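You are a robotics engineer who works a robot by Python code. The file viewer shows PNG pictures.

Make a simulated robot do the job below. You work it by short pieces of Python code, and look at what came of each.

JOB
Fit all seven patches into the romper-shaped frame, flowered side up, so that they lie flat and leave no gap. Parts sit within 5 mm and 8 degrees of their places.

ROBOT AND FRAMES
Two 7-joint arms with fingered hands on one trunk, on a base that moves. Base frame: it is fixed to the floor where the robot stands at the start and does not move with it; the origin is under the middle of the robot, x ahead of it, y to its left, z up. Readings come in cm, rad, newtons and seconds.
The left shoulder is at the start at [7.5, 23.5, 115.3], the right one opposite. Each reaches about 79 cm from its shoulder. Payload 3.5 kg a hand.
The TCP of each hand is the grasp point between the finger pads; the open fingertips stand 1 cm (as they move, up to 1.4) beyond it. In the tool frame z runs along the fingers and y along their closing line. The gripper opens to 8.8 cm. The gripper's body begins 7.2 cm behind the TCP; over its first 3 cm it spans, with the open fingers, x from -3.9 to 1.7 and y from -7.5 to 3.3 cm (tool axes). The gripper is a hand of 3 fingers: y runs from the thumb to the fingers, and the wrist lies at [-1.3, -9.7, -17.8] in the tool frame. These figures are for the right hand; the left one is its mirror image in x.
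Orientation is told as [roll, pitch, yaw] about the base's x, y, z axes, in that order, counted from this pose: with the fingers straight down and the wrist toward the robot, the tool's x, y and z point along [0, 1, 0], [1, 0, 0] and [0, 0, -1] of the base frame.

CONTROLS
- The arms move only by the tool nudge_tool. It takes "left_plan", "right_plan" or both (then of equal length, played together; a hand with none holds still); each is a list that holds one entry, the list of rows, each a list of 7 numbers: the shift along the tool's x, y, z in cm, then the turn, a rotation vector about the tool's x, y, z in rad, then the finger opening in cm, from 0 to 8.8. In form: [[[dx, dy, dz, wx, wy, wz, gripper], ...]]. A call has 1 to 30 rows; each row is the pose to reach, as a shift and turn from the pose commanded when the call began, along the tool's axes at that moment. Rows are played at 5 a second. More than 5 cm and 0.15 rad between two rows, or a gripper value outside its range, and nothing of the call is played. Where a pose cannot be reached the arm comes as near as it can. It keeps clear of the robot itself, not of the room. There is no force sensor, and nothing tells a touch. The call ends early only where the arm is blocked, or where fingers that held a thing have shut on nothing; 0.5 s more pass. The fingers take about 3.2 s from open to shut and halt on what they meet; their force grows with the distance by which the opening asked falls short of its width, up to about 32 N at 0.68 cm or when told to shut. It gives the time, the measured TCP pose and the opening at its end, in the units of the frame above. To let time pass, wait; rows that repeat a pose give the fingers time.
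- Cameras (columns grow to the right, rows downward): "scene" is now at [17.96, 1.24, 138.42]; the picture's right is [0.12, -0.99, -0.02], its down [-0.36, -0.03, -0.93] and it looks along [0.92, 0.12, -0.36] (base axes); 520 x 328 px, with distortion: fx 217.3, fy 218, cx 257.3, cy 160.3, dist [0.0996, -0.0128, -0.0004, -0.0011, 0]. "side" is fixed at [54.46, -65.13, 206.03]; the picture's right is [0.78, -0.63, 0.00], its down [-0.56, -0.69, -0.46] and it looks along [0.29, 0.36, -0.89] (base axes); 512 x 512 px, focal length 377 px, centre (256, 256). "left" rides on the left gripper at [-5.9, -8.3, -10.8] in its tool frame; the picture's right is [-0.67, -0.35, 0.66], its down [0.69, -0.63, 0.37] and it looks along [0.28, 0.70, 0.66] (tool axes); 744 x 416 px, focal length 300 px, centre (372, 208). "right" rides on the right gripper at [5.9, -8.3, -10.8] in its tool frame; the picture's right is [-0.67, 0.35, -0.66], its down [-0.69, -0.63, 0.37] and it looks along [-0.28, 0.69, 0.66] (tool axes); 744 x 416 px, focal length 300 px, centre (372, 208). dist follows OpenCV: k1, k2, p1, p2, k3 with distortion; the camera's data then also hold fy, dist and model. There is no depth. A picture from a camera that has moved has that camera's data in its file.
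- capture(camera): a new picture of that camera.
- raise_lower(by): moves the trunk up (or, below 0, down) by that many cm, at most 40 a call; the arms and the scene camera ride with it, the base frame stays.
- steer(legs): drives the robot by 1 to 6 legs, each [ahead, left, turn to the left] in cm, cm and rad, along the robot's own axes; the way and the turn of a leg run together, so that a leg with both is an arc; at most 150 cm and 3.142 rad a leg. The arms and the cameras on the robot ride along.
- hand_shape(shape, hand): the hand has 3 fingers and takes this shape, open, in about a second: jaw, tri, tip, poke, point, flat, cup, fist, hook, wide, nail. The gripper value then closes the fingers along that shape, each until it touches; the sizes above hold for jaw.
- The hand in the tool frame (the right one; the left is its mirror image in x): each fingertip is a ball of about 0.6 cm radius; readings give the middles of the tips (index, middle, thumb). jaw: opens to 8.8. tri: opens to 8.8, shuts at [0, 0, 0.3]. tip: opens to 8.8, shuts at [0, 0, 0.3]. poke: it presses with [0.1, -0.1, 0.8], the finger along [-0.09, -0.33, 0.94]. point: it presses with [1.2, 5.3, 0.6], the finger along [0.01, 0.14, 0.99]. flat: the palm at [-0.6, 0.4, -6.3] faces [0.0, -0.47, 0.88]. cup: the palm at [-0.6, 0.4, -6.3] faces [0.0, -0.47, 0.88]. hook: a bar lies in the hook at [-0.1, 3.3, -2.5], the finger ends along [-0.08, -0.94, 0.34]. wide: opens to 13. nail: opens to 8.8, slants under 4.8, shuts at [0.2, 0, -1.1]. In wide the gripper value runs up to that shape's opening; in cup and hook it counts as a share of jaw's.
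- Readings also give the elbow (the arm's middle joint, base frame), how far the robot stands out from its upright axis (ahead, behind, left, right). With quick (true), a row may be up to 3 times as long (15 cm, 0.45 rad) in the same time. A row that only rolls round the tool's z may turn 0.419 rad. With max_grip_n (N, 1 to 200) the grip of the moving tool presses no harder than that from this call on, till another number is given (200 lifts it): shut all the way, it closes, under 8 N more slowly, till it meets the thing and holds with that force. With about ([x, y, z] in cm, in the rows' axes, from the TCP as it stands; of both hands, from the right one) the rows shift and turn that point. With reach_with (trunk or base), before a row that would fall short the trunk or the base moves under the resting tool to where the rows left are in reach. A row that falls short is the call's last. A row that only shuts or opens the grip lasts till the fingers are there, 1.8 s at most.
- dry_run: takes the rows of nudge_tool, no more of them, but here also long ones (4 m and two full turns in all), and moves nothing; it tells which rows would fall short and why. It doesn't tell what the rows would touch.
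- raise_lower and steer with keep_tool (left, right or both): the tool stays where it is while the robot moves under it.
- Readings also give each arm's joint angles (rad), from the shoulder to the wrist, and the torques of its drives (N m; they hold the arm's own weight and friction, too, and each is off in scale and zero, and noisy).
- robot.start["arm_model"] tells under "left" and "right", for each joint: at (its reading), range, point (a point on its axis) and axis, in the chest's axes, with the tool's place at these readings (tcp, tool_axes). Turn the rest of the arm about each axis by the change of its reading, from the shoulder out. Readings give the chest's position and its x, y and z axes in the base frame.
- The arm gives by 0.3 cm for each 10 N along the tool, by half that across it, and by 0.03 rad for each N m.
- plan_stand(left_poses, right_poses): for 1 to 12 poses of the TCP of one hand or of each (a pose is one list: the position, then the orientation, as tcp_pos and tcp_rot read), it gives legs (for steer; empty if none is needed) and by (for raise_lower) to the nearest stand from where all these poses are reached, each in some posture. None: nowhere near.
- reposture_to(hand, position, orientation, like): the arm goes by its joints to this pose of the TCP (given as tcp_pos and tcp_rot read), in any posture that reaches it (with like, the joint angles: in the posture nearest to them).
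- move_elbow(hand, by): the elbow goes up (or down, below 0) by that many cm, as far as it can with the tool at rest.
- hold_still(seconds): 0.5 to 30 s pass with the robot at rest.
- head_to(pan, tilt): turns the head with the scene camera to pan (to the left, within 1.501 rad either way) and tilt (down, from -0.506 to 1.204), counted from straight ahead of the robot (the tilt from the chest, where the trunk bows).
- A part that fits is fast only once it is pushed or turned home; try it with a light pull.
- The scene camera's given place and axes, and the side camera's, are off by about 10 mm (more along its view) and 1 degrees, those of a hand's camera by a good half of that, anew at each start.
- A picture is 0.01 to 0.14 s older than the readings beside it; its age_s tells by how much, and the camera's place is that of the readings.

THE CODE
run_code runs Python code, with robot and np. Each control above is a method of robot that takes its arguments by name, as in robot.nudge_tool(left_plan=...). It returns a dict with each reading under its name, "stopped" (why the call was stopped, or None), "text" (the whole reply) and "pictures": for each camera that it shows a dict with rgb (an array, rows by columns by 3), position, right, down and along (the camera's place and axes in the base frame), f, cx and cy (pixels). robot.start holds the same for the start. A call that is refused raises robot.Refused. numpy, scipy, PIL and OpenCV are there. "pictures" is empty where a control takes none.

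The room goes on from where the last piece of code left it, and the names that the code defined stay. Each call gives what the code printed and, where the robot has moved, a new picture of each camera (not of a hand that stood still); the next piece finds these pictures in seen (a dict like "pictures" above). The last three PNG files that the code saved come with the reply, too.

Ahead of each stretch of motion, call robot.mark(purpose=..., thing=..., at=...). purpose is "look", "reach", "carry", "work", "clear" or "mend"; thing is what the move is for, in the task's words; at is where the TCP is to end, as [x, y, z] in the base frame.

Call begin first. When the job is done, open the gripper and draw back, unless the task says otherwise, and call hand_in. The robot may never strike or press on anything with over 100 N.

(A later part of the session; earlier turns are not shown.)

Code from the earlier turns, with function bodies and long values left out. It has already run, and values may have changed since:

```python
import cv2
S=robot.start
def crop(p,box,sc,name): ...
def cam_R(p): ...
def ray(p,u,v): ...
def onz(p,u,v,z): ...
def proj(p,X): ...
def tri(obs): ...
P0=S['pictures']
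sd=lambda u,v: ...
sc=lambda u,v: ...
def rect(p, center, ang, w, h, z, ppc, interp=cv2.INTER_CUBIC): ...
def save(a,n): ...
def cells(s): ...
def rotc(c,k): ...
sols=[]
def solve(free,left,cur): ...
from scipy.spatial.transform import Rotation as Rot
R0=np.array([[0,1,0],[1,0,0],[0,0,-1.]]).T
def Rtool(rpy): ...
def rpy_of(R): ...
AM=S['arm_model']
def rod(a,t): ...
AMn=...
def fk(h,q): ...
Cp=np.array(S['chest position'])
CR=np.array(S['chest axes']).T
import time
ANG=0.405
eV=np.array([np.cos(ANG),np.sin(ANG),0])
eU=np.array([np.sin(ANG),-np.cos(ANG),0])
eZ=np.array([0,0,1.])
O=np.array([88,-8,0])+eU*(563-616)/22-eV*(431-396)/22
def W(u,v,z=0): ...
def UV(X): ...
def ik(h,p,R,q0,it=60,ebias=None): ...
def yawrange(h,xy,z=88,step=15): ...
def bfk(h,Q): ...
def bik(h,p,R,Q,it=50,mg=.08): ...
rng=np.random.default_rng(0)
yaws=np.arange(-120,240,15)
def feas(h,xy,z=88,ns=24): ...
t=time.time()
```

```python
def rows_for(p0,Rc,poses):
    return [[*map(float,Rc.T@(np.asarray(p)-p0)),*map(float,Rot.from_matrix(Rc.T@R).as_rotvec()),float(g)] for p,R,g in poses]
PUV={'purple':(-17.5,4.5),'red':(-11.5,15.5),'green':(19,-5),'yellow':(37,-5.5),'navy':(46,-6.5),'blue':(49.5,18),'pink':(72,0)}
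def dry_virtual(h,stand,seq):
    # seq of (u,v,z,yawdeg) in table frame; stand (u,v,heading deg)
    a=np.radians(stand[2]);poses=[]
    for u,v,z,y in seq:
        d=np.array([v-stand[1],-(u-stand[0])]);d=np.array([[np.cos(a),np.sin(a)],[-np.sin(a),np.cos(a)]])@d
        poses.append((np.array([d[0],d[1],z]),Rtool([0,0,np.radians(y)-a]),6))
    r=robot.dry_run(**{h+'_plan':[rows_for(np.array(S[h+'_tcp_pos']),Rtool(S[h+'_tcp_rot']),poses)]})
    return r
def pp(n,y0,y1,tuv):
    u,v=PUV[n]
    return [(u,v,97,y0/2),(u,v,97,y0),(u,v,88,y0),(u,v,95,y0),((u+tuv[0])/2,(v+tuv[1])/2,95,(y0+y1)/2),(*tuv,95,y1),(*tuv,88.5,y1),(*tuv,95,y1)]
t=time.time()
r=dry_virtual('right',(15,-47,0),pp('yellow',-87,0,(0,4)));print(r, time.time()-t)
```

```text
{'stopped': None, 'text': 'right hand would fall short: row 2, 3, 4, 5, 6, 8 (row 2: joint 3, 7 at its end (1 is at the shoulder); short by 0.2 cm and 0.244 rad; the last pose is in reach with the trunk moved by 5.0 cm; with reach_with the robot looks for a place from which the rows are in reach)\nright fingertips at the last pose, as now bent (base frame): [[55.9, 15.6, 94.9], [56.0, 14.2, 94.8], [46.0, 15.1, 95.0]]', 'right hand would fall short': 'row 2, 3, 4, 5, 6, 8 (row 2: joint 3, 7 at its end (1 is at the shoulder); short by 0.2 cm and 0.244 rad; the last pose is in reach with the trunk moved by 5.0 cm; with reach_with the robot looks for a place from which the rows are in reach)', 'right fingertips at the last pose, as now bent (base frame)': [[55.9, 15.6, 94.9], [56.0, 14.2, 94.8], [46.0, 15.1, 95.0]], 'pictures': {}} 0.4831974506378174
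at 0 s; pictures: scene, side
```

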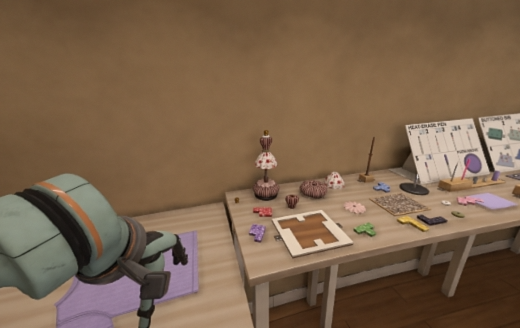

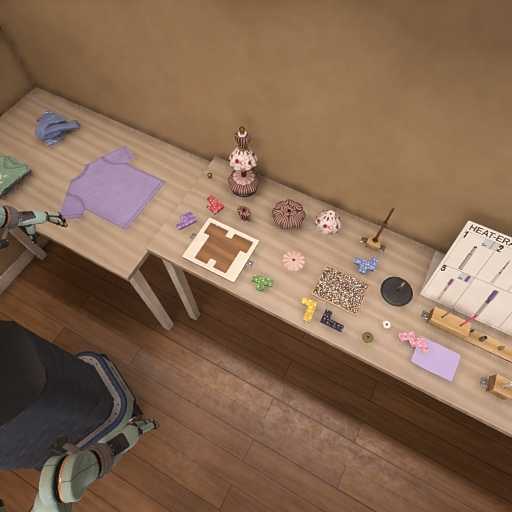

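```python
C=2.55
DR={'purple':125,'pink':-133,'green':80,'yellow':87,'blue':0,'red':-70,'navy':180}
TC={n:np.mean(v[2],0) for n,v in sols[0].items()}
def cuv(c): return ((c[0]-3)*C,(c[1]-2.5)*C)
def test(n,h,stand):
    out=[]
    for y1 in (-180,-90,0,90,180):
        for d in (DR[n],DR[n]-360*np.sign(DR[n])):
            y0=y1-d
            if abs(d)>240 or abs(y0)>230: continue
            sg=1 if h=='right' else -1
            if min(sg*y0,sg*y1)<-130: continue
            r=dry_virtual(h,stand,pp(n,y0,y1,cuv(TC[n])))
            s=r.get(h+' hand would fall short','')
            out.append((int(y0),y1,s.split('(')[0].replace('row','').replace(' ','')))
    return out
t=time.time()
for n,hs in dict(purple=['left'],red=['left'],green=['left','right'],yellow=['left','right'],navy=['right'],blue=['right'],pink=['right']).items():
    for h in hs: print(n,h,test(n,h,(15,-47,0)))
print(time.time()-t)
```

```text
purple left [(55, -180, '6,7,8'), (-215, -90, '2,3,4,5,6'), (-125, 0, '2'), (-35, 90, '')]
red left [(-110, -180, '2,3,4,5,6,7,8'), (-20, -90, ''), (70, 0, '')]
green left [(-170, -90, ''), (-80, 0, ''), (10, 90, '7,8')]
green right [(-80, 0, '1,2,3,4,5,6,7,8'), (10, 90, '1,2,3,4,5,6,7,8'), (100, 180, '6,7,8')]
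yellow left [(-177, -90, '2,3,4,5'), (-87, 0, ''), (3, 90, '')]
yellow right [(-87, 0, '2,3,4,5,6,7,8'), (3, 90, ''), (93, 180, '6,7,8')]
navy right [(90, -90, '6,7,8'), (180, 0, '2,3,4,5'), (-90, 90, '2,3,4,5,6,7,8'), (0, 180, '6,7,8')]
blue right [(-90, -90, '6,7,8'), (-90, -90, '6,7,8'), (0, 0, ''), (0, 0, ''), (90, 90, '2,3,4'), (90, 90, '2,3,4'), (180, 180, '1,2,3,4,5,6,7,8'), (180, 180, '1,2,3,4,5,6,7,8')]
pink right [(43, -90, '6,7,8'), (133, 0, '2,3,4,5,6,7,8'), (223, 90, '1,2,5'), (-47, 180, '6,7,8')]
16.675400018692017
at 0 s; pictures: scene, side
```

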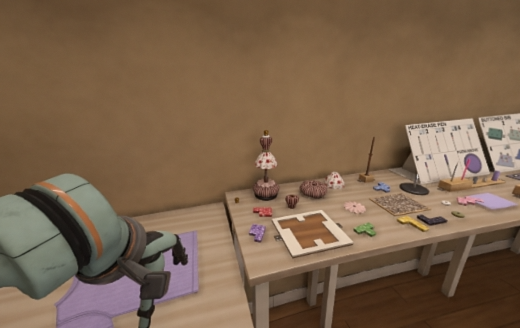

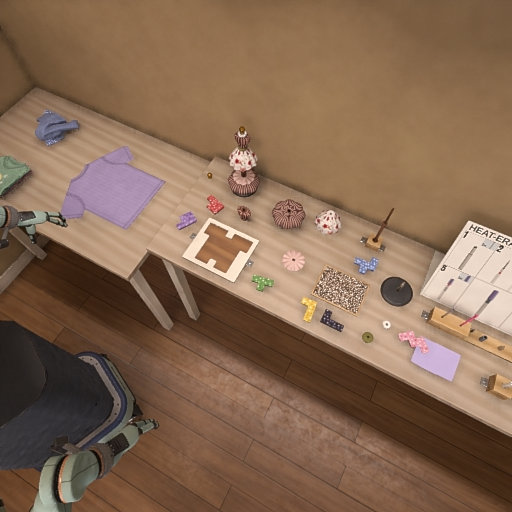

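```python
t=time.time()
for st in [(20,-47,0),(20,-51,0),(26,-49,0)]:
    print(st)
    for n,hs in dict(purple=['left'],red=['left'],green=['left'],yellow=['left','right'],navy=['left','right'],blue=['right'],pink=['right']).items():
        for h in hs: print(' ',n,h,sorted(set(test(n,h,st))))
print(time.time()-t)
```

```text
(20, -47, 0)
  purple left [(-215, -90, '2,3,4,5,6'), (-125, 0, '2,4'), (-35, 90, ''), (55, -180, '6,7,8')]
  red left [(-110, -180, '2,3,4,5,6,7,8'), (-20, -90, ''), (70, 0, '')]
  green left [(-170, -90, ''), (-80, 0, ''), (10, 90, '6,7,8')]
  yellow left [(-177, -90, '2,3,4'), (-87, 0, ''), (3, 90, '')]
  yellow right [(-87, 0, '1,2,3,4,5,6,7,8'), (3, 90, ''), (93, 180, '6,7,8')]
  navy left [(-180, 0, '2,3,4,5'), (-90, 90, ''), (0, -180, '1,2,3,4,6,7,8'), (90, -90, '1,2,3,4,5')]
  navy right [(-90, 90, '2,3,4,5,6,7,8'), (0, 180, '6,7,8'), (90, -90, '6,7,8'), (180, 0, '2,3,4,5,8')]
  blue right [(-90, -90, '6,7,8'), (0, 0, '6,7,8'), (90, 90, '2,3,4'), (180, 180, '1,2,3,4,5,6,7,8')]
  pink right [(-47, 180, '6,7,8'), (43, -90, '6,7,8'), (133, 0, '2,3,4,5,6,7,8'), (223, 90, '1,2,3,4')]
(20, -51, 0)
  purple left [(-215, -90, '2,3,4,5,6'), (-125, 0, '2,4'), (-35, 90, ''), (55, -180, '6,7,8')]
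  red left [(-110, -180, '2,3,4,5,6,7,8'), (-20, -90, ''), (70, 0, '')]
  green left [(-170, -90, '2,4'), (-80, 0, ''), (10, 90, '')]
  yellow left [(-177, -90, '2,3,4,5'), (-87, 0, ''), (3, 90, '')]
  yellow right [(-87, 0, '3,4,6,7,8'), (3, 90, '7,8'), (93, 180, '6,7,8')]
  navy left [(-180, 0, '2,3,4,5'), (-90, 90, ''), (0, -180, '1,2,3,4,6,7,8'), (90, -90, '1,2,3,4,5')]
  navy right [(-90, 90, '2,3,4,5'), (0, 180, '6,7,8'), (90, -90, '6,7,8'), (180, 0, '2,3,4,5')]
  blue right [(-90, -90, '2,3,4,6,7,8'), (0, 0, '6,7,8'), (90, 90, '2,3,4,5'), (180, 180, '1,2,3,4,5,6,7,8')]
  pink right [(-47, 180, '6,7,8'), (43, -90, '6,7,8'), (133, 0, '2,3,4,5,6,7,8'), (223, 90, '1,2,5')]
(26, -49, 0)
  purple left [(-215, -90, '2,3,4,5,6'), (-125, 0, '2,3,4,5,6,7,8'), (-35, 90, ''), (55, -180, '6,7,8')]
  red left [(-110, -180, '2,3,4,5,6,7,8'), (-20, -90, ''), (70, 0, '')]
  green left [(-170, -90, '2,4'), (-80, 0, ''), (10, 90, '7')]
  yellow left [(-177, -90, ''), (-87, 0, ''), (3, 90, '')]
  yellow right [(-87, 0, '3,4,5,6,7,8'), (3, 90, '6,7,8'), (93, 180, '6,7,8')]
  navy left [(-180, 0, '2,3,4,5'), (-90, 90, ''), (0, -180, '6,7,8'), (90, -90, '1,2,3,4,5')]
  navy right [(-90, 90, '2,3,4,7,8'), (0, 180, '6,7,8'), (90, -90, '6,7,8'), (180, 0, '2,3,4,5,6,7,8')]
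  blue right [(-90, -90, '3,5,6,7,8'), (0, 0, '6,7,8'), (90, 90, '2,3,4,5'), (180, 180, '1,2,3,4,5,6,7,8')]
  pink right [(-47, 180, '6,7,8'), (43, -90, '6,7,8'), (133, 0, '2,3,4,5,6,7,8'), (223, 90, '1,2,3,4,5,6,7,8')]
60.87157726287842
at 0 s; pictures: scene, side
```

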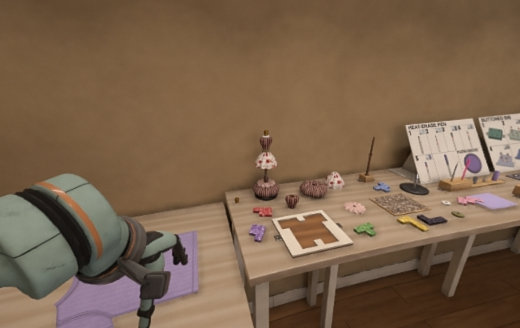

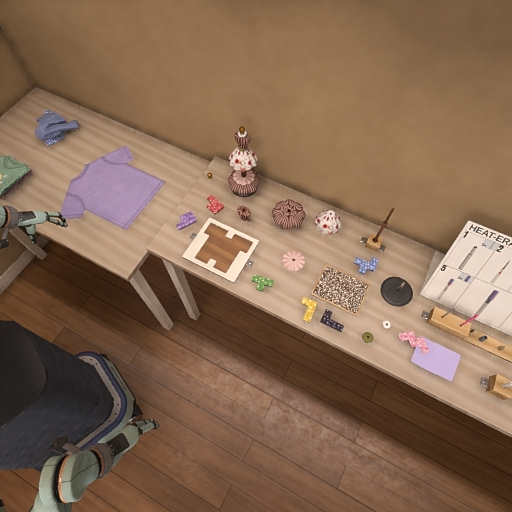

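```python
def sh(r,h): return r.get(h+' hand would fall short','ok')[:90]
for st in [(32,-49,0),(36,-48,0),(40,-48,0)]:
    print(st)
    for n,h,y0,y1 in [('purple','left',-35,90),('yellow','left',-87,0),('green','left',10,90),('green','left',-170,-90),('navy','left',-90,90)]:
        print(' ',n,y0,sh(dry_virtual(h,st,pp(n,y0,y1,cuv(TC[n]))),h))
    print('  pink',sh(dry_virtual('right',st,pp('pink',133,0,(0,0))[:4]),'right'))
for st in [(14,-47,0),(10,-48,0)]:
    print(st)
    for n,h,y0,y1 in [('navy','left',-90,90),('red','left',-20,-90),('blue','right',0,0)]:
        print(' ',n,y0,sh(dry_virtual(h,st,pp(n,y0,y1,cuv(TC[n]))),h))
    du=st[0]-36
    print('  pink',sh(dry_virtual('right',st,[(72+du,0,97,66),(72+du,0,97,133),(72+du,0,88,133),(72+du,0,96,133),(24,0,96,66),(0,-2.5,95,0),(0,-2.5,88.5,0),(0,-2.5,95,0)]),'right'))
```

```text
(32, -49, 0)
  purple -35 ok
  yellow -87 ok
  green 10 ok
  green -170 row 2, 3, 4, 5 (row 2: joint 5 at its end (1 is at the shoulder); short by 0.2 cm and 0.31
  navy -90 ok
  pink row 2, 3, 4 (row 2: joint 5 at its end (1 is at the shoulder); short by 0.2 cm and 0.419 r
(36, -48, 0)
  purple -35 ok
  yellow -87 ok
  green 10 ok
  green -170 row 2, 3, 4, 5 (row 2: joint 5 at its end (1 is at the shoulder); short by 0.1 cm and 0.38
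  navy -90 ok
  pink row 2, 3, 4 (row 2: joint 5 at its end (1 is at the shoulder); short by 0.1 cm and 0.314 r
(40, -48, 0)
  purple -35 ok
  yellow -87 ok
  green 10 ok
  green -170 row 2, 3, 4, 5, 6 (row 2: joint 5 at its end (1 is at the shoulder); short by 0.0 cm and 0
  navy -90 ok
  pink row 2, 4 (row 2: joint 5 at its end (1 is at the shoulder); short by 0.1 cm and 0.209 rad;
(14, -47, 0)
  navy -90 row 1, 2, 3, 4 (row 1: the arm would meet the robot's body; short by 3.1 cm and 0.052 rad;
  red -20 ok
  blue 0 ok
  pink row 2, 3, 4, 5 (row 2: joint 5 at its end (1 is at the shoulder); short by 0.1 cm and 0.29
(10, -48, 0)
  navy -90 row 1, 2, 3, 4, 5, 6, 7, 8 (row 1: the arm would meet the robot's body; short by 7.6 cm an
  red -20 ok
  blue 0 ok
  pink row 2, 3, 4, 5 (row 2: joint 5 at its end (1 is at the shoulder); short by 0.2 cm and 0.29
at 0 s; pictures: scene, side
```

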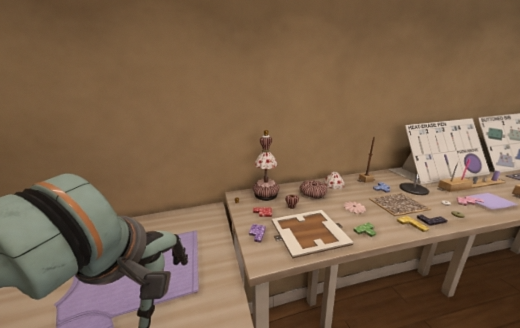

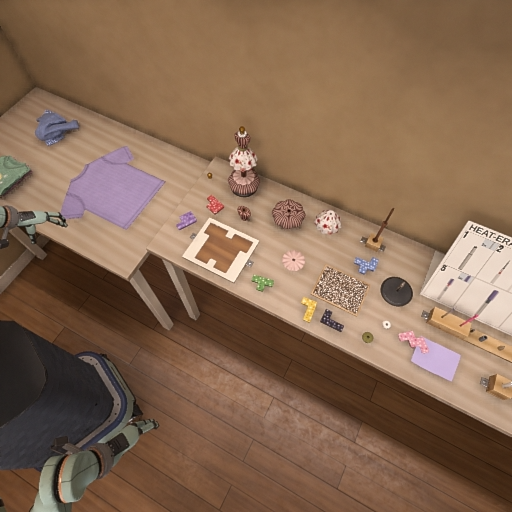

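```python
for st in [(40,-45,0),(44,-46,0),(46,-45,10),(42,-44,5)]:
    print(st)
    for n,h,y0,y1 in [('purple','left',-35,90),('yellow','left',-87,0),('green','left',10,90),('green','left',-80,0),('navy','left',-90,90),('blue','left',0,0),('red','left',-20,-90),('red','left',70,0)]:
        print(' ',n,y0,sh(dry_virtual(h,st,pp(n,y0,y1,cuv(TC[n]))),h))
    for du in (16,24): print('  pink',du,sh(dry_virtual('left',st,[(72-du,0,97,20),(72-du,0,97,43),(72-du,0,88,43),(72-du,0,96,43),(24,0,96,-23),(-3,-6,95,-90),(-3,-6,88.5,-90),(-3,-6,95,-90)]),'left'))
```

```text
(40, -45, 0)
  purple -35 ok
  yellow -87 ok
  green 10 ok
  green -80 ok
  navy -90 ok
  blue 0 ok
  red -20 ok
  red 70 ok
  pink 16 row 2, 3, 4 (row 2: the arm would meet the robot's body; short by 0.0 cm and 0.122 rad; an
  pink 24 ok
(44, -46, 0)
  purple -35 ok
  yellow -87 ok
  green 10 ok
  green -80 ok
  navy -90 ok
  blue 0 ok
  red -20 ok
  red 70 ok
  pink 16 ok
  pink 24 row 6 (row 6: joint 5 at its end (1 is at the shoulder); short by 5.3 cm and 0.227 rad; an
(46, -45, 10)
  purple -35 row 2, 3, 4 (row 2: the arm is stretched; short by 0.1 cm and 0.105 rad; another posture o
  yellow -87 ok
  green 10 ok
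  green -80 ok
  navy -90 ok
  blue 0 ok
  red -20 row 1, 2, 3, 4, 5 (row 1: the arm is stretched; short by 1.0 cm and 0.0 rad; another postu
  red 70 ok
  pink 16 row 2, 3, 4 (row 2: the arm would meet the robot's body; short by 0.0 cm and 0.122 rad; an
  pink 24 ok
(42, -44, 5)
  purple -35 ok
  yellow -87 ok
  green 10 ok
  green -80 ok
  navy -90 ok
  blue 0 ok
  red -20 ok
  red 70 ok
  pink 16 row 2, 3, 4 (row 2: the arm would meet the robot's body; short by 0.0 cm and 0.227 rad; an
  pink 24 ok
at 0 s; pictures: scene, side
```

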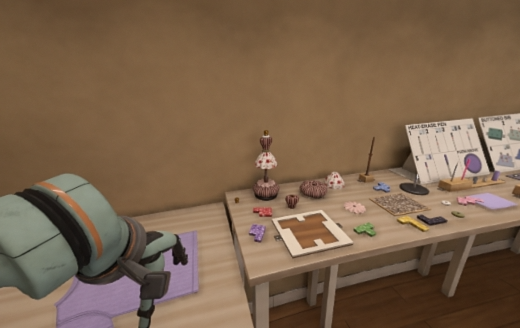

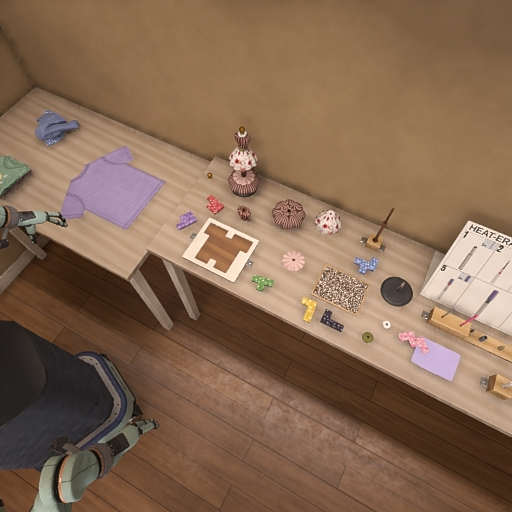

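```python
tgt=W(41,-45.5)[:2];th=ANG
c,s=np.cos(th/2),np.sin(th/2)
leg=np.array([[c,s],[-s,c]])@tgt/(np.sin(th/2)/(th/2))
print(tgt,leg)
robot.mark(purpose='reach',thing='patches on the table',at=[float(x) for x in W(41-19.2,-45.5+42.7,107.5)])
r=robot.steer(legs=[[float(leg[0]),float(leg[1]),th]])
print(r['text'])
robot.mark(purpose='look',thing='frame and patches',at=[float(x) for x in r['left_tcp_pos']])
r=robot.head_to(pan=0.35,tilt=0.8)
print(r['text']); print(UV([*r['robot x, y, heading'][:2],0]))
```

```text
[ 59.92417473 -62.02369868] [ 46.54303922 -73.30823091]
clock: 5.1
left_tcp_pos: [92.52, -26.74, 107.6]
left_tcp_rot: [0.002, 0.002, 0.429]
left_width: 8.77
left_shape: jaw
left_fingertips: [[-0.49, 4.94, 0.22], [0.88, 4.99, 0.31], [0.02, -5.0, 0.08]]
left_joint angles: [1.426, 1.347, -0.805, 2.367, 1.918, -1.951, 1.965]
left_joint torques: [7.09, 5.04, 5.45, -1.58, -0.17, -0.18, -0.01]
left_elbow: [64.96, -8.14, 120.0]
right_tcp_pos: [111.9, -89.86, 108.74]
right_tcp_rot: [0.002, 0.003, 0.426]
right_width: 8.76
right_shape: jaw
right_fingertips: [[0.56, 4.85, 0.21], [-0.93, 5.02, 0.19], [-0.07, -5.04, 0.12]]
right_joint angles: [-0.367, 1.363, 1.061, 2.149, 2.11, -1.829, 0.904]
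right_joint torques: [1.35, 8.48, 5.63, 0.07, -0.11, 0.16, 0.11]
right_elbow: [85.01, -110.31, 111.19]
trunk travel left (down, up): [-22.2, 23.3]
robot x, y, heading: [61.19, -62.61, 0.427]
stands out: [49.3, 25.8, 54.0, 59.9]
chest position: [63.04, -61.39, 114.44]
chest axes: [[0.9003, 0.41, -0.1461], [-0.4143, 0.9101, 0.0011], [0.1335, 0.0596, 0.9893]]
head pan, tilt: [0.124, 0.227]
clock: 6.5
left_tcp_pos: [92.62, -26.8, 107.55]
left_tcp_rot: [0.002, 0.0, 0.429]
left_width: 8.77
left_shape: jaw
left_fingertips: [[-0.49, 4.94, 0.22], [0.88, 4.99, 0.31], [0.02, -5.0, 0.08]]
left_joint angles: [1.424, 1.349, -0.805, 2.367, 1.918, -1.951, 1.965]
left_joint torques: [6.83, 4.3, 5.45, -1.69, -0.18, -0.13, -0.05]
left_elbow: [64.8, -8.37, 119.72]
right_tcp_pos: [111.81, -89.95, 108.71]
right_tcp_rot: [0.0, 0.003, 0.426]
right_width: 8.76
right_shape: jaw
right_fingertips: [[0.56, 4.85, 0.21], [-0.93, 5.02, 0.19], [-0.07, -5.04, 0.12]]
right_joint angles: [-0.367, 1.363, 1.061, 2.149, 2.11, -1.829, 0.904]
right_joint torques: [1.97, 8.61, 5.35, -0.37, -0.21, 0.21, 0.07]
right_elbow: [85.01, -110.31, 111.19]
trunk travel left (down, up): [-22.2, 23.3]
robot x, y, heading: [61.18, -62.6, 0.427]
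stands out: [49.2, 25.8, 54.0, 59.9]
chest position: [62.94, -61.36, 114.46]
chest axes: [[0.9004, 0.41, -0.1458], [-0.4143, 0.9101, 0.0007], [0.133, 0.0598, 0.9893]]
head pan, tilt: [0.351, 0.799]
[ 42.02449864 -44.57284152   0.        ]
at 6 s; pictures: scene, right, left, side
```

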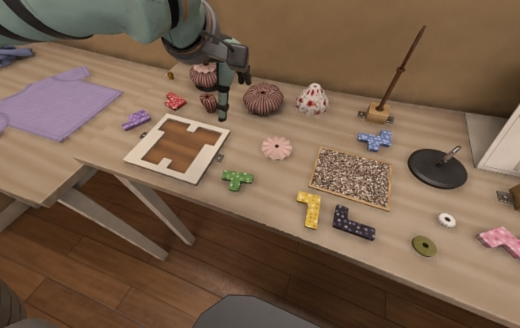

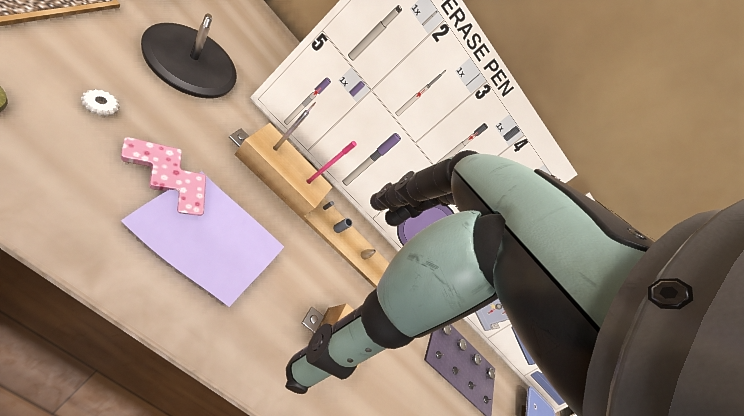

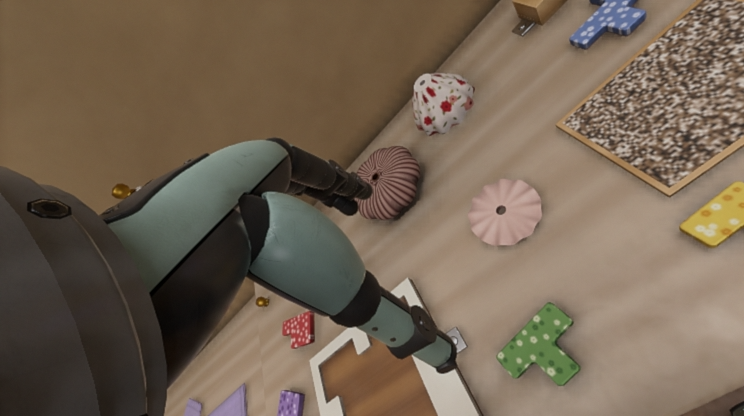

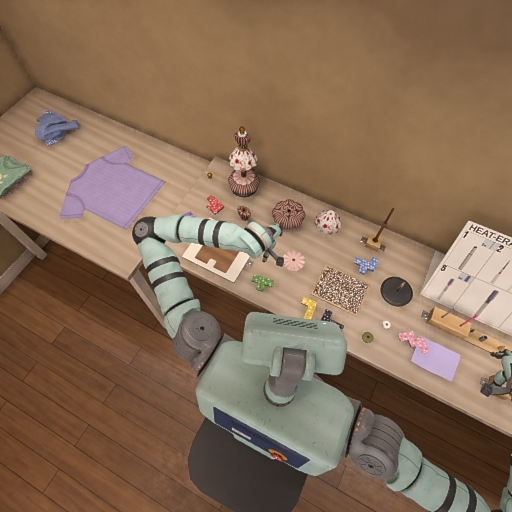

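```python
V=[dict(p=P0['left'],r=S,sc=P0['scene'],sd=P0['side'])]
def snap():
    r=robot.capture(camera='left');V.append(dict(p=r['pictures']['left'],r=r,sc=robot.capture(camera='scene')['pictures']['scene'],sd=robot.capture(camera='side')['pictures']['side']));return V[-1]
v=snap();print(v['r']['text']); RIGHT1=seen['right']
if 'left_tcp_pos' not in v['r']: v['r']=r
def tcp(r): return np.array(r['left_tcp_pos']),Rtool(r['left_tcp_rot'])
for vv in V:
    p,R=tcp(vv['r']);print(R.T@(vv['p']['position']-p),np.round(cam_R(vv['p'])@R,4))
def zoom(p,box,s,name=None,pts=(),polys=(),circ=(),gam=1):
    im=np.asarray(p['rgb'],np.uint8)[box[1]:box[3],box[0]:box[2]]
    im=(255*(im/255.)**gam).astype(np.uint8)
    im=cv2.resize(im,None,fx=s,fy=s,interpolation=cv2.INTER_CUBIC)
    f=lambda q:tuple(int(round(t*16)) for t in ((np.asarray(q)-box[:2]+.5)*s-.5))
    for q in pts: cv2.circle(im,f(q),24,(0,255,255),-1,cv2.LINE_AA,4)
    for q,rr in circ: cv2.circle(im,f(q),int(rr*s*16),(0,255,255),1,cv2.LINE_AA,4)
    for pl in polys:
        for a,b in zip(pl,np.roll(pl,-1,0)):
            if np.abs([a,b]).max()<3000: cv2.line(im,f(a),f(b),(0,255,255),1,cv2.LINE_AA,4)
    if name: save(im,name)
    return im
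p,R=tcp(v['r']);tips=p+np.array(v['r']['left_fingertips'])@R.T
uv=proj(v['p'],tips);print(uv)
zoom(v['p'],(290,130,490,400),4,'a.png',circ=[(q,300*.6/np.linalg.norm(t-v['p']['position'])) for q,t in zip(uv,tips)],gam=.6)
zoom(v['sc'],(190,50,290,140),10,'b.png',pts=proj(v['sc'],tips),gam=.7)
zoom(RIGHT1,(90,110,310,320),5,'c.png')
```

```text
taken
[ -6.06252569  -8.25683175 -10.76569141] [[-0.6691 -0.349   0.656 ]
 [ 0.6864 -0.6286  0.3655]
 [ 0.2849  0.6948  0.6602]]
[ -5.75986309  -8.39573298 -10.88154148] [[-0.6715 -0.35    0.6533]
 [ 0.6845 -0.6308  0.3655]
 [ 0.2842  0.6925  0.6631]]
[[356.21257437 195.60646096]
 [342.45430828 211.07354097]
 [427.63369539 362.82373722]]
at 6 s; pictures: a.png, b.png, c.png
```

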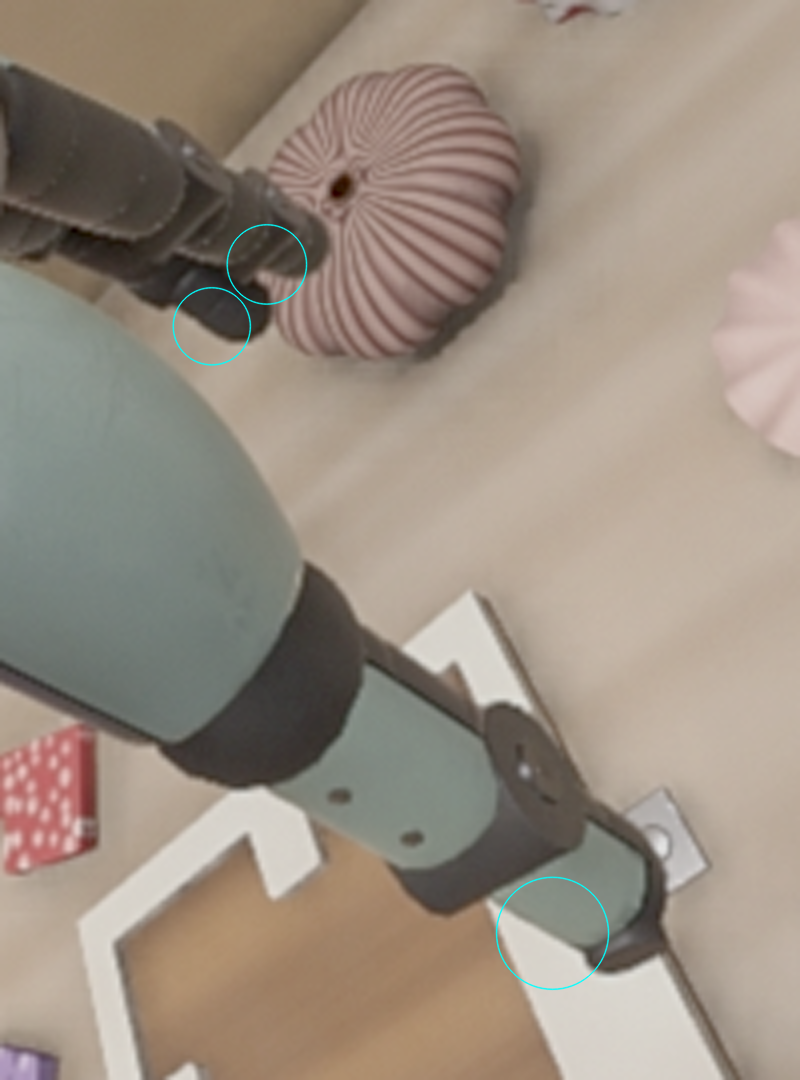

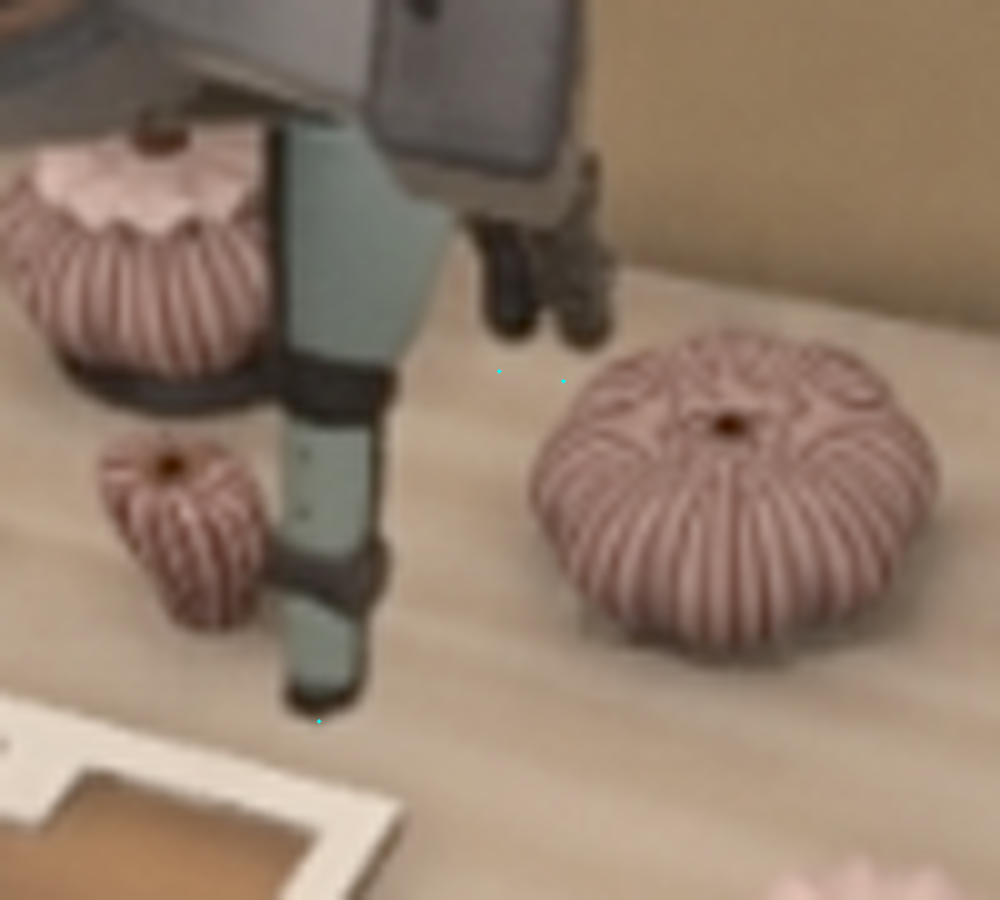

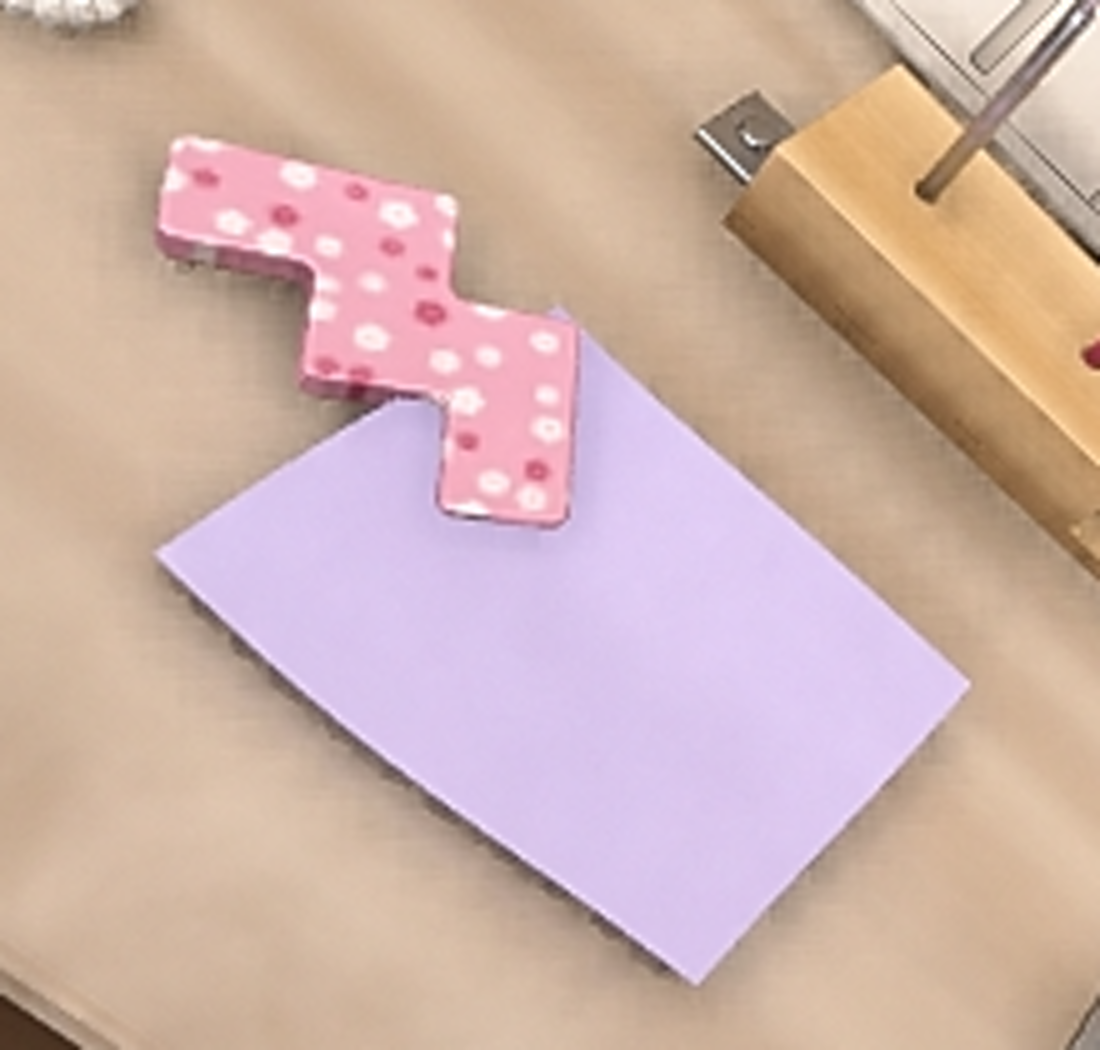

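```python
from scipy.spatial.transform import Slerp
CMD=dict(p=np.array([92.57,-26.77,107.57]),R=Rtool([0,0,0.428]),g=8.8)
LAST=[r]
def RY(ydeg): return Rtool([0,0,ANG+np.radians(ydeg)])
def path(wps,vmax=3.5,wmax=.125,blend=2,nmin=2):
    # wps: (p,R,g); smooth, eased path with rounded corners
    ps=[CMD['p']]+[np.asarray(w[0],float) for w in wps];Rs=[CMD['R']]+[w[1] for w in wps];gs=[CMD['g']]+[w[2] for w in wps]
    d=[max(np.linalg.norm(ps[i+1]-ps[i])/vmax,Rot.from_matrix(Rs[i].T@Rs[i+1]).magnitude()/wmax,1e-3) for i in range(len(wps))]
    T=np.r_[0,np.cumsum(d)];n=max(nmin,int(np.ceil(T[-1]+1.4)))
    w=np.ones(n)
    if n>=4: w[[0,-1]]=.45;w[[1,-2]]=.85
    s=np.cumsum(w)/w.sum()*T[-1];s[-1]=T[-1]
    sl=Slerp(T,Rot.from_matrix(np.array(Rs)));ps=np.array(ps);out=[]
    for t in s:
        b=min(blend/vmax,t,T[-1]-t);tt=np.linspace(t-b,t+b,9)
        out.append((np.array([np.interp(tt,T,ps[:,k]).mean() for k in range(3)]),sl(t).as_matrix(),float(np.interp(t,T,gs))))
    return out
def play(poses,check=True,**kw):
    for i in range(0,len(poses),30):
        ch=poses[i:i+30];rows=rows_for(CMD['p'],CMD['R'],ch)
        if check:
            d=robot.dry_run(left_plan=[rows])
            if 'left hand would fall short' in d: print(d['text']);raise RuntimeError('short')
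        r=robot.nudge_tool(left_plan=[rows],**kw);LAST[0]=r
        CMD.update(p=ch[-1][0],R=ch[-1][1],g=ch[-1][2])
        if r['stopped']: print(r['text']);raise RuntimeError('stopped')
    rep(r);return r
def rep(r):
    e=np.array(r['left_tcp_rot'])
    print('t',r['clock'],'uvz',np.round(UV(r['left_tcp_pos']),2),'cmd',np.round(UV(CMD['p']),2),'rp',e[:2],'yaw',round(np.degrees(e[2]-ANG),2),'cmd',round(np.degrees(rpy_of(CMD['R'])[2]-ANG),2),'w',r['left_width'],r['left_fingertips'])
    print('  q',r['left_joint angles'],'tau',r['left_joint torques'],'elbow',np.round(UV(r['left_elbow']),1),'chest',r['chest position'],{k:v for k,v in r.items() if k not in S})
def snap():
    V.append(dict(p=robot.capture(camera='left')['pictures']['left'],r=LAST[0],cmd=dict(CMD),sc=robot.capture(camera='scene')['pictures']['scene'],sd=robot.capture(camera='side')['pictures']['side']));print('view',len(V)-1);return V[-1]
V[1]['cmd']=dict(CMD)
robot.mark(purpose='reach',thing='purple patch',at=[float(x) for x in W(-18.3,6,88)])
play(path([(W(-5,-1,100),RY(-20),7.8)]));snap()
```

```text
t 8.9 uvz [ -5.    -1.14 100.01] cmd [ -5.  -1. 100.] rp [-0.002  0.   ] yaw -19.77 cmd -20.0 w 7.57 [[-0.47, 4.49, 0.28], [0.9, 4.5, 0.32], [-0.04, -4.64, 0.21]]
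  q [0.709, 2.046, -0.833, 1.888, 2.367, -0.705, -0.201] tau [3.87, 11.29, 6.17, -2.3, 0.13, 0.34, -0.07] elbow [ -9.9 -37.6 126.9] chest [62.89, -61.41, 114.4] {"left joints allow a turn about the tool's z of": [1.222, -1.745]}
view 2
at 9 s; pictures: scene, left, side
```

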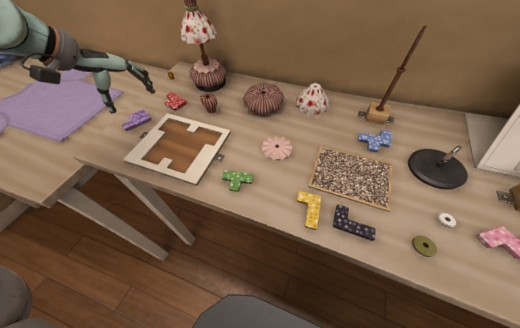

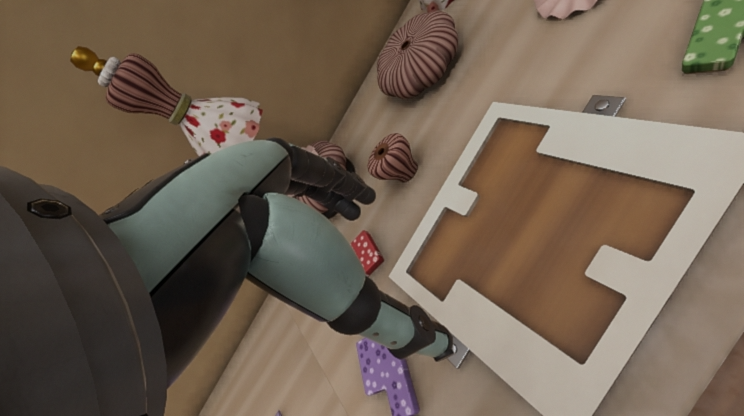

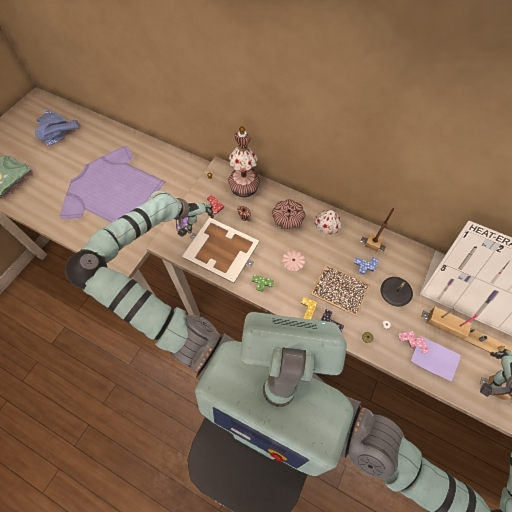

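```python
v=V[2]
zoom(v['p'],(380,80,744,416),4,'a.png',gam=.7)
save(255*(rect(v['p'],W(-4,3),ANG,40,32,86,32)/255.)**.7,'b.png')
for z in (84,85,86,87): print(z,np.round(UV([onz(V[2]['p'],493,102,z),onz(V[1]['p'],408.5,277.5,z),onz(V[2]['p'],388,276,z),onz(V[0]['p'],406,55.5,z)])[:,:2],2).tolist())
```

```text
84 [[13.88, 11.16], [11.89, 10.77], [-9.18, 11.06], [-6.13, 13.22]]
85 [[13.27, 10.33], [12.34, 10.17], [-8.93, 10.24], [-7.06, 11.69]]
86 [[12.67, 9.51], [12.79, 9.57], [-8.68, 9.42], [-7.99, 10.16]]
87 [[12.06, 8.69], [13.25, 8.98], [-8.42, 8.6], [-8.93, 8.63]]
at 9 s; pictures: a.png, b.png
```

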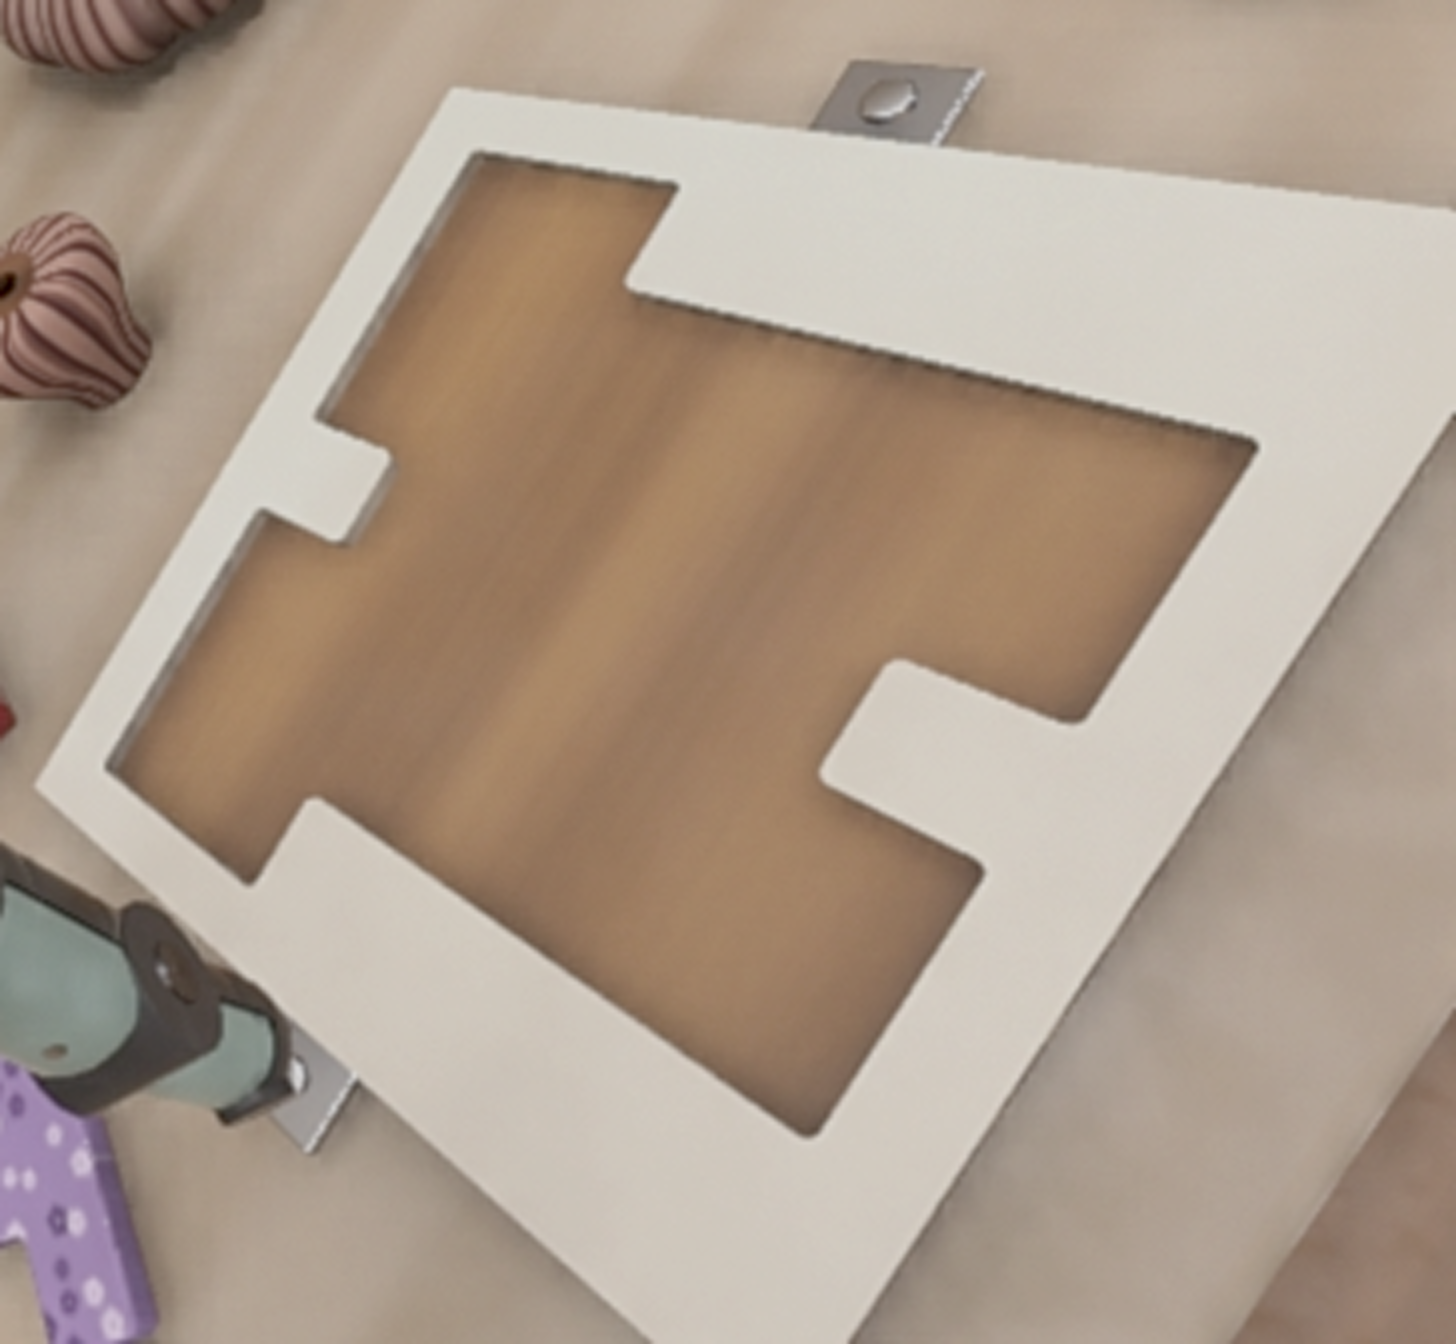

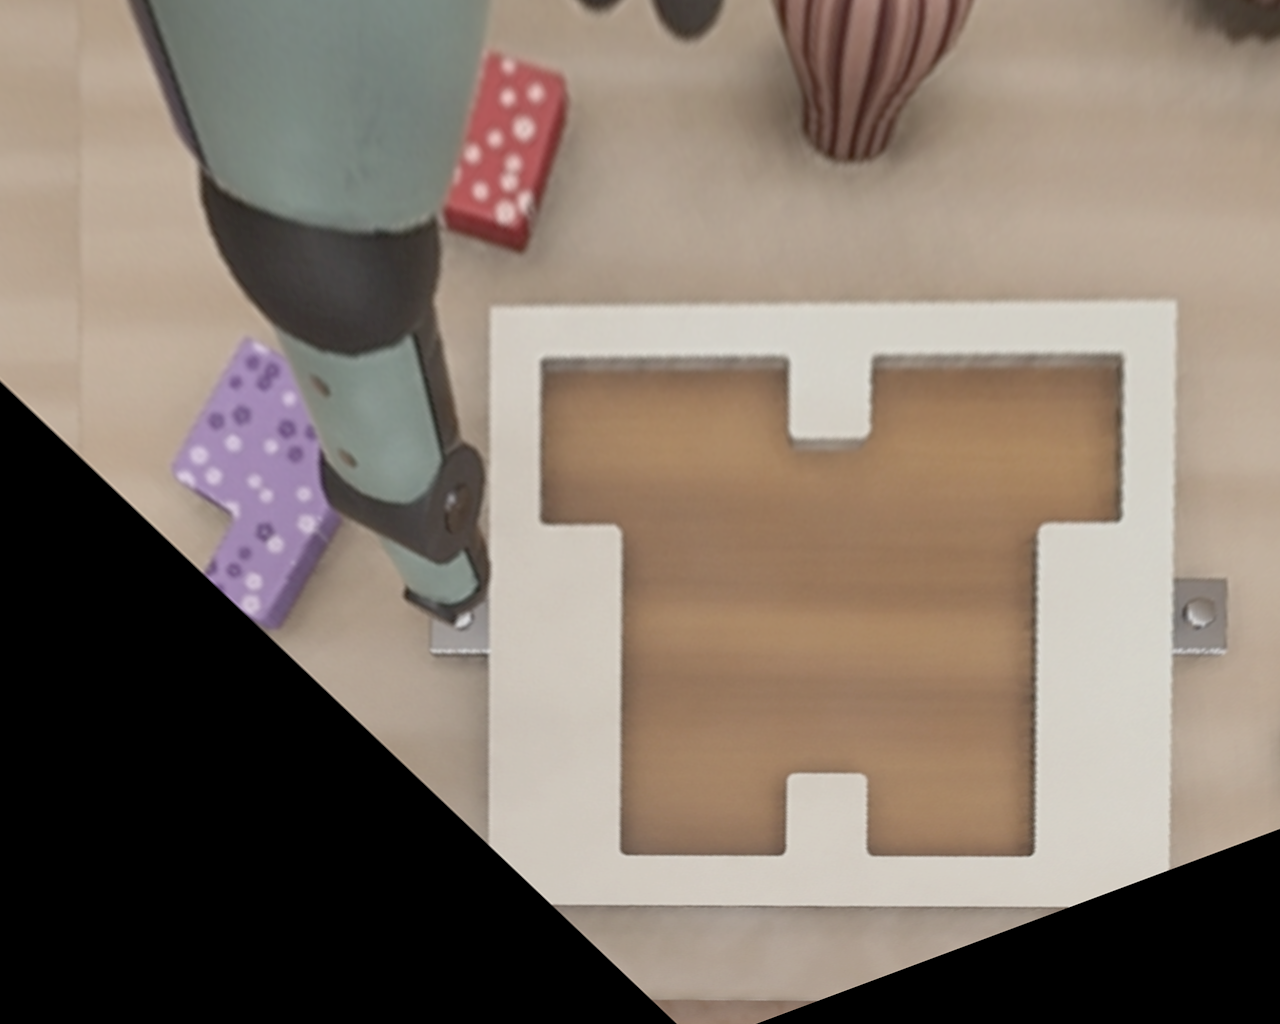

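```python
robot.mark(purpose='reach',thing='purple patch',at=[float(x) for x in W(-16,5.4,87.5)])
play(path([(W(-15.7,5.2,93),RY(-31),6.6)]));snap()
```

```text
t 11.3 uvz [-15.66   4.99  93.31] cmd [-15.7   5.2  93. ] rp [0.001 0.001] yaw -30.94 cmd -31.0 w 6.39 [[-0.6, 3.85, 0.26], [0.92, 3.94, 0.34], [0.05, -4.01, 0.17]]
  q [0.78, 1.59, -0.822, 1.138, 2.59, -1.162, -0.698] tau [5.7, 14.49, 5.98, -0.98, 0.28, 0.24, -0.04] elbow [-11.5 -29.8 115.7] chest [62.92, -61.37, 114.4] {"left joints allow a turn about the tool's z of": [0.698, -2.618]}
view 3
at 11 s; pictures: scene, left, side
```

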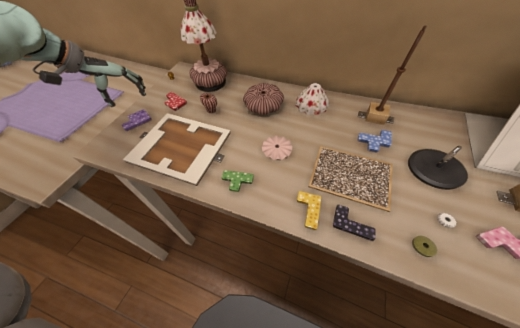

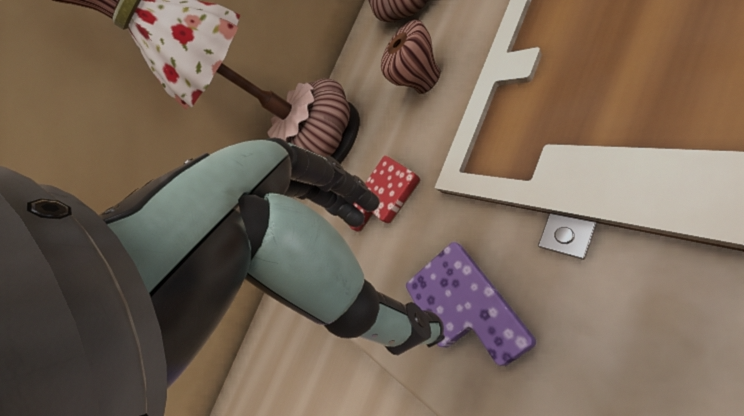

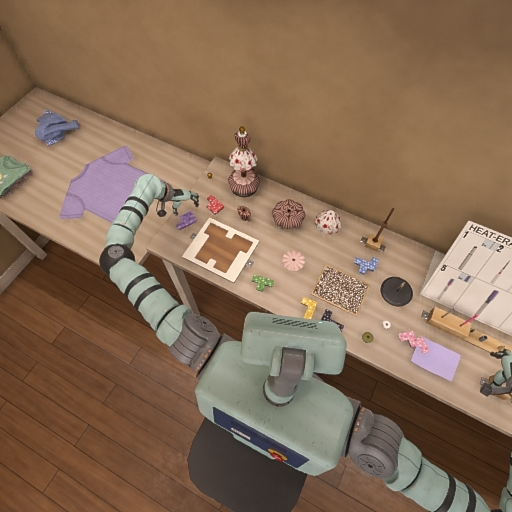

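```python
Rm=Rot.from_matrix(np.array([cam_R(v['p'])@tcp(v['r'])[1] for v in V])).mean().as_matrix()
for vv in V:
    p,R=tcp(vv['r']);r=vv['r']
    pf,Rf,_,_=fk('left',r['left_joint angles']);cr=np.array(r['chest axes']).T;pf=cr@pf+r['chest position']
    print(np.round(R.T@(vv['p']['position']-p),2),np.round(Rot.from_matrix(Rm.T@cam_R(vv['p'])@R).as_rotvec(),4),'| tcp',np.round(UV(p),2),'cam',np.round(UV(vv['p']['position']-R@[-5.9,-8.3,-10.8]),2),'fk',np.round(UV(pf),2))
v=V[3]
print(seen['left']['position'],v['p']['position'],np.abs(seen['left']['rgb'].astype(float)-v['p']['rgb']).mean())
p,R=tcp(v['r']);tips=p+np.array(v['r']['left_fingertips'])@R.T
uv=proj(v['p'],tips)
zoom(v['p'],(310,130,610,380),5,'a.png',circ=[(q,300*.6/np.linalg.norm(t-v['p']['position'])) for q,t in zip(uv,tips)],gam=.6)
zoom(v['sc'],(80,55,200,145),10,'b.png',pts=proj(v['sc'],tips),gam=.7);
```

```text
[ -6.06  -8.26 -10.77] [ 0.0004 -0.002  -0.0008] | tcp [-40.47 -29.32 107.53] cam [-40.3  -29.35 107.5 ] fk [-40.46 -29.32 107.76]
[ -5.76  -8.4  -10.88] [-0.0025  0.0006  0.0007] | tcp [ 21.51  -1.57 107.55] cam [ 21.37  -1.67 107.63] fk [ 21.3   -1.89 107.67]
[ -5.79  -8.33 -10.85] [ 0.0012  0.0007 -0.0004] | tcp [ -5.    -1.14 100.01] cam [ -5.11  -1.13 100.06] fk [ -5.04  -1.27 100.14]
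[ -6.08  -8.43 -10.88] [0.0009 0.0007 0.0005] | tcp [-15.66   4.99  93.31] cam [-15.58   4.79  93.39] fk [-15.66   4.68  93.36]
[ 74.84   5.05 104.19] [ 74.84   5.05 104.19] 9.113850978770333
at 11 s; pictures: a.png, b.png
```

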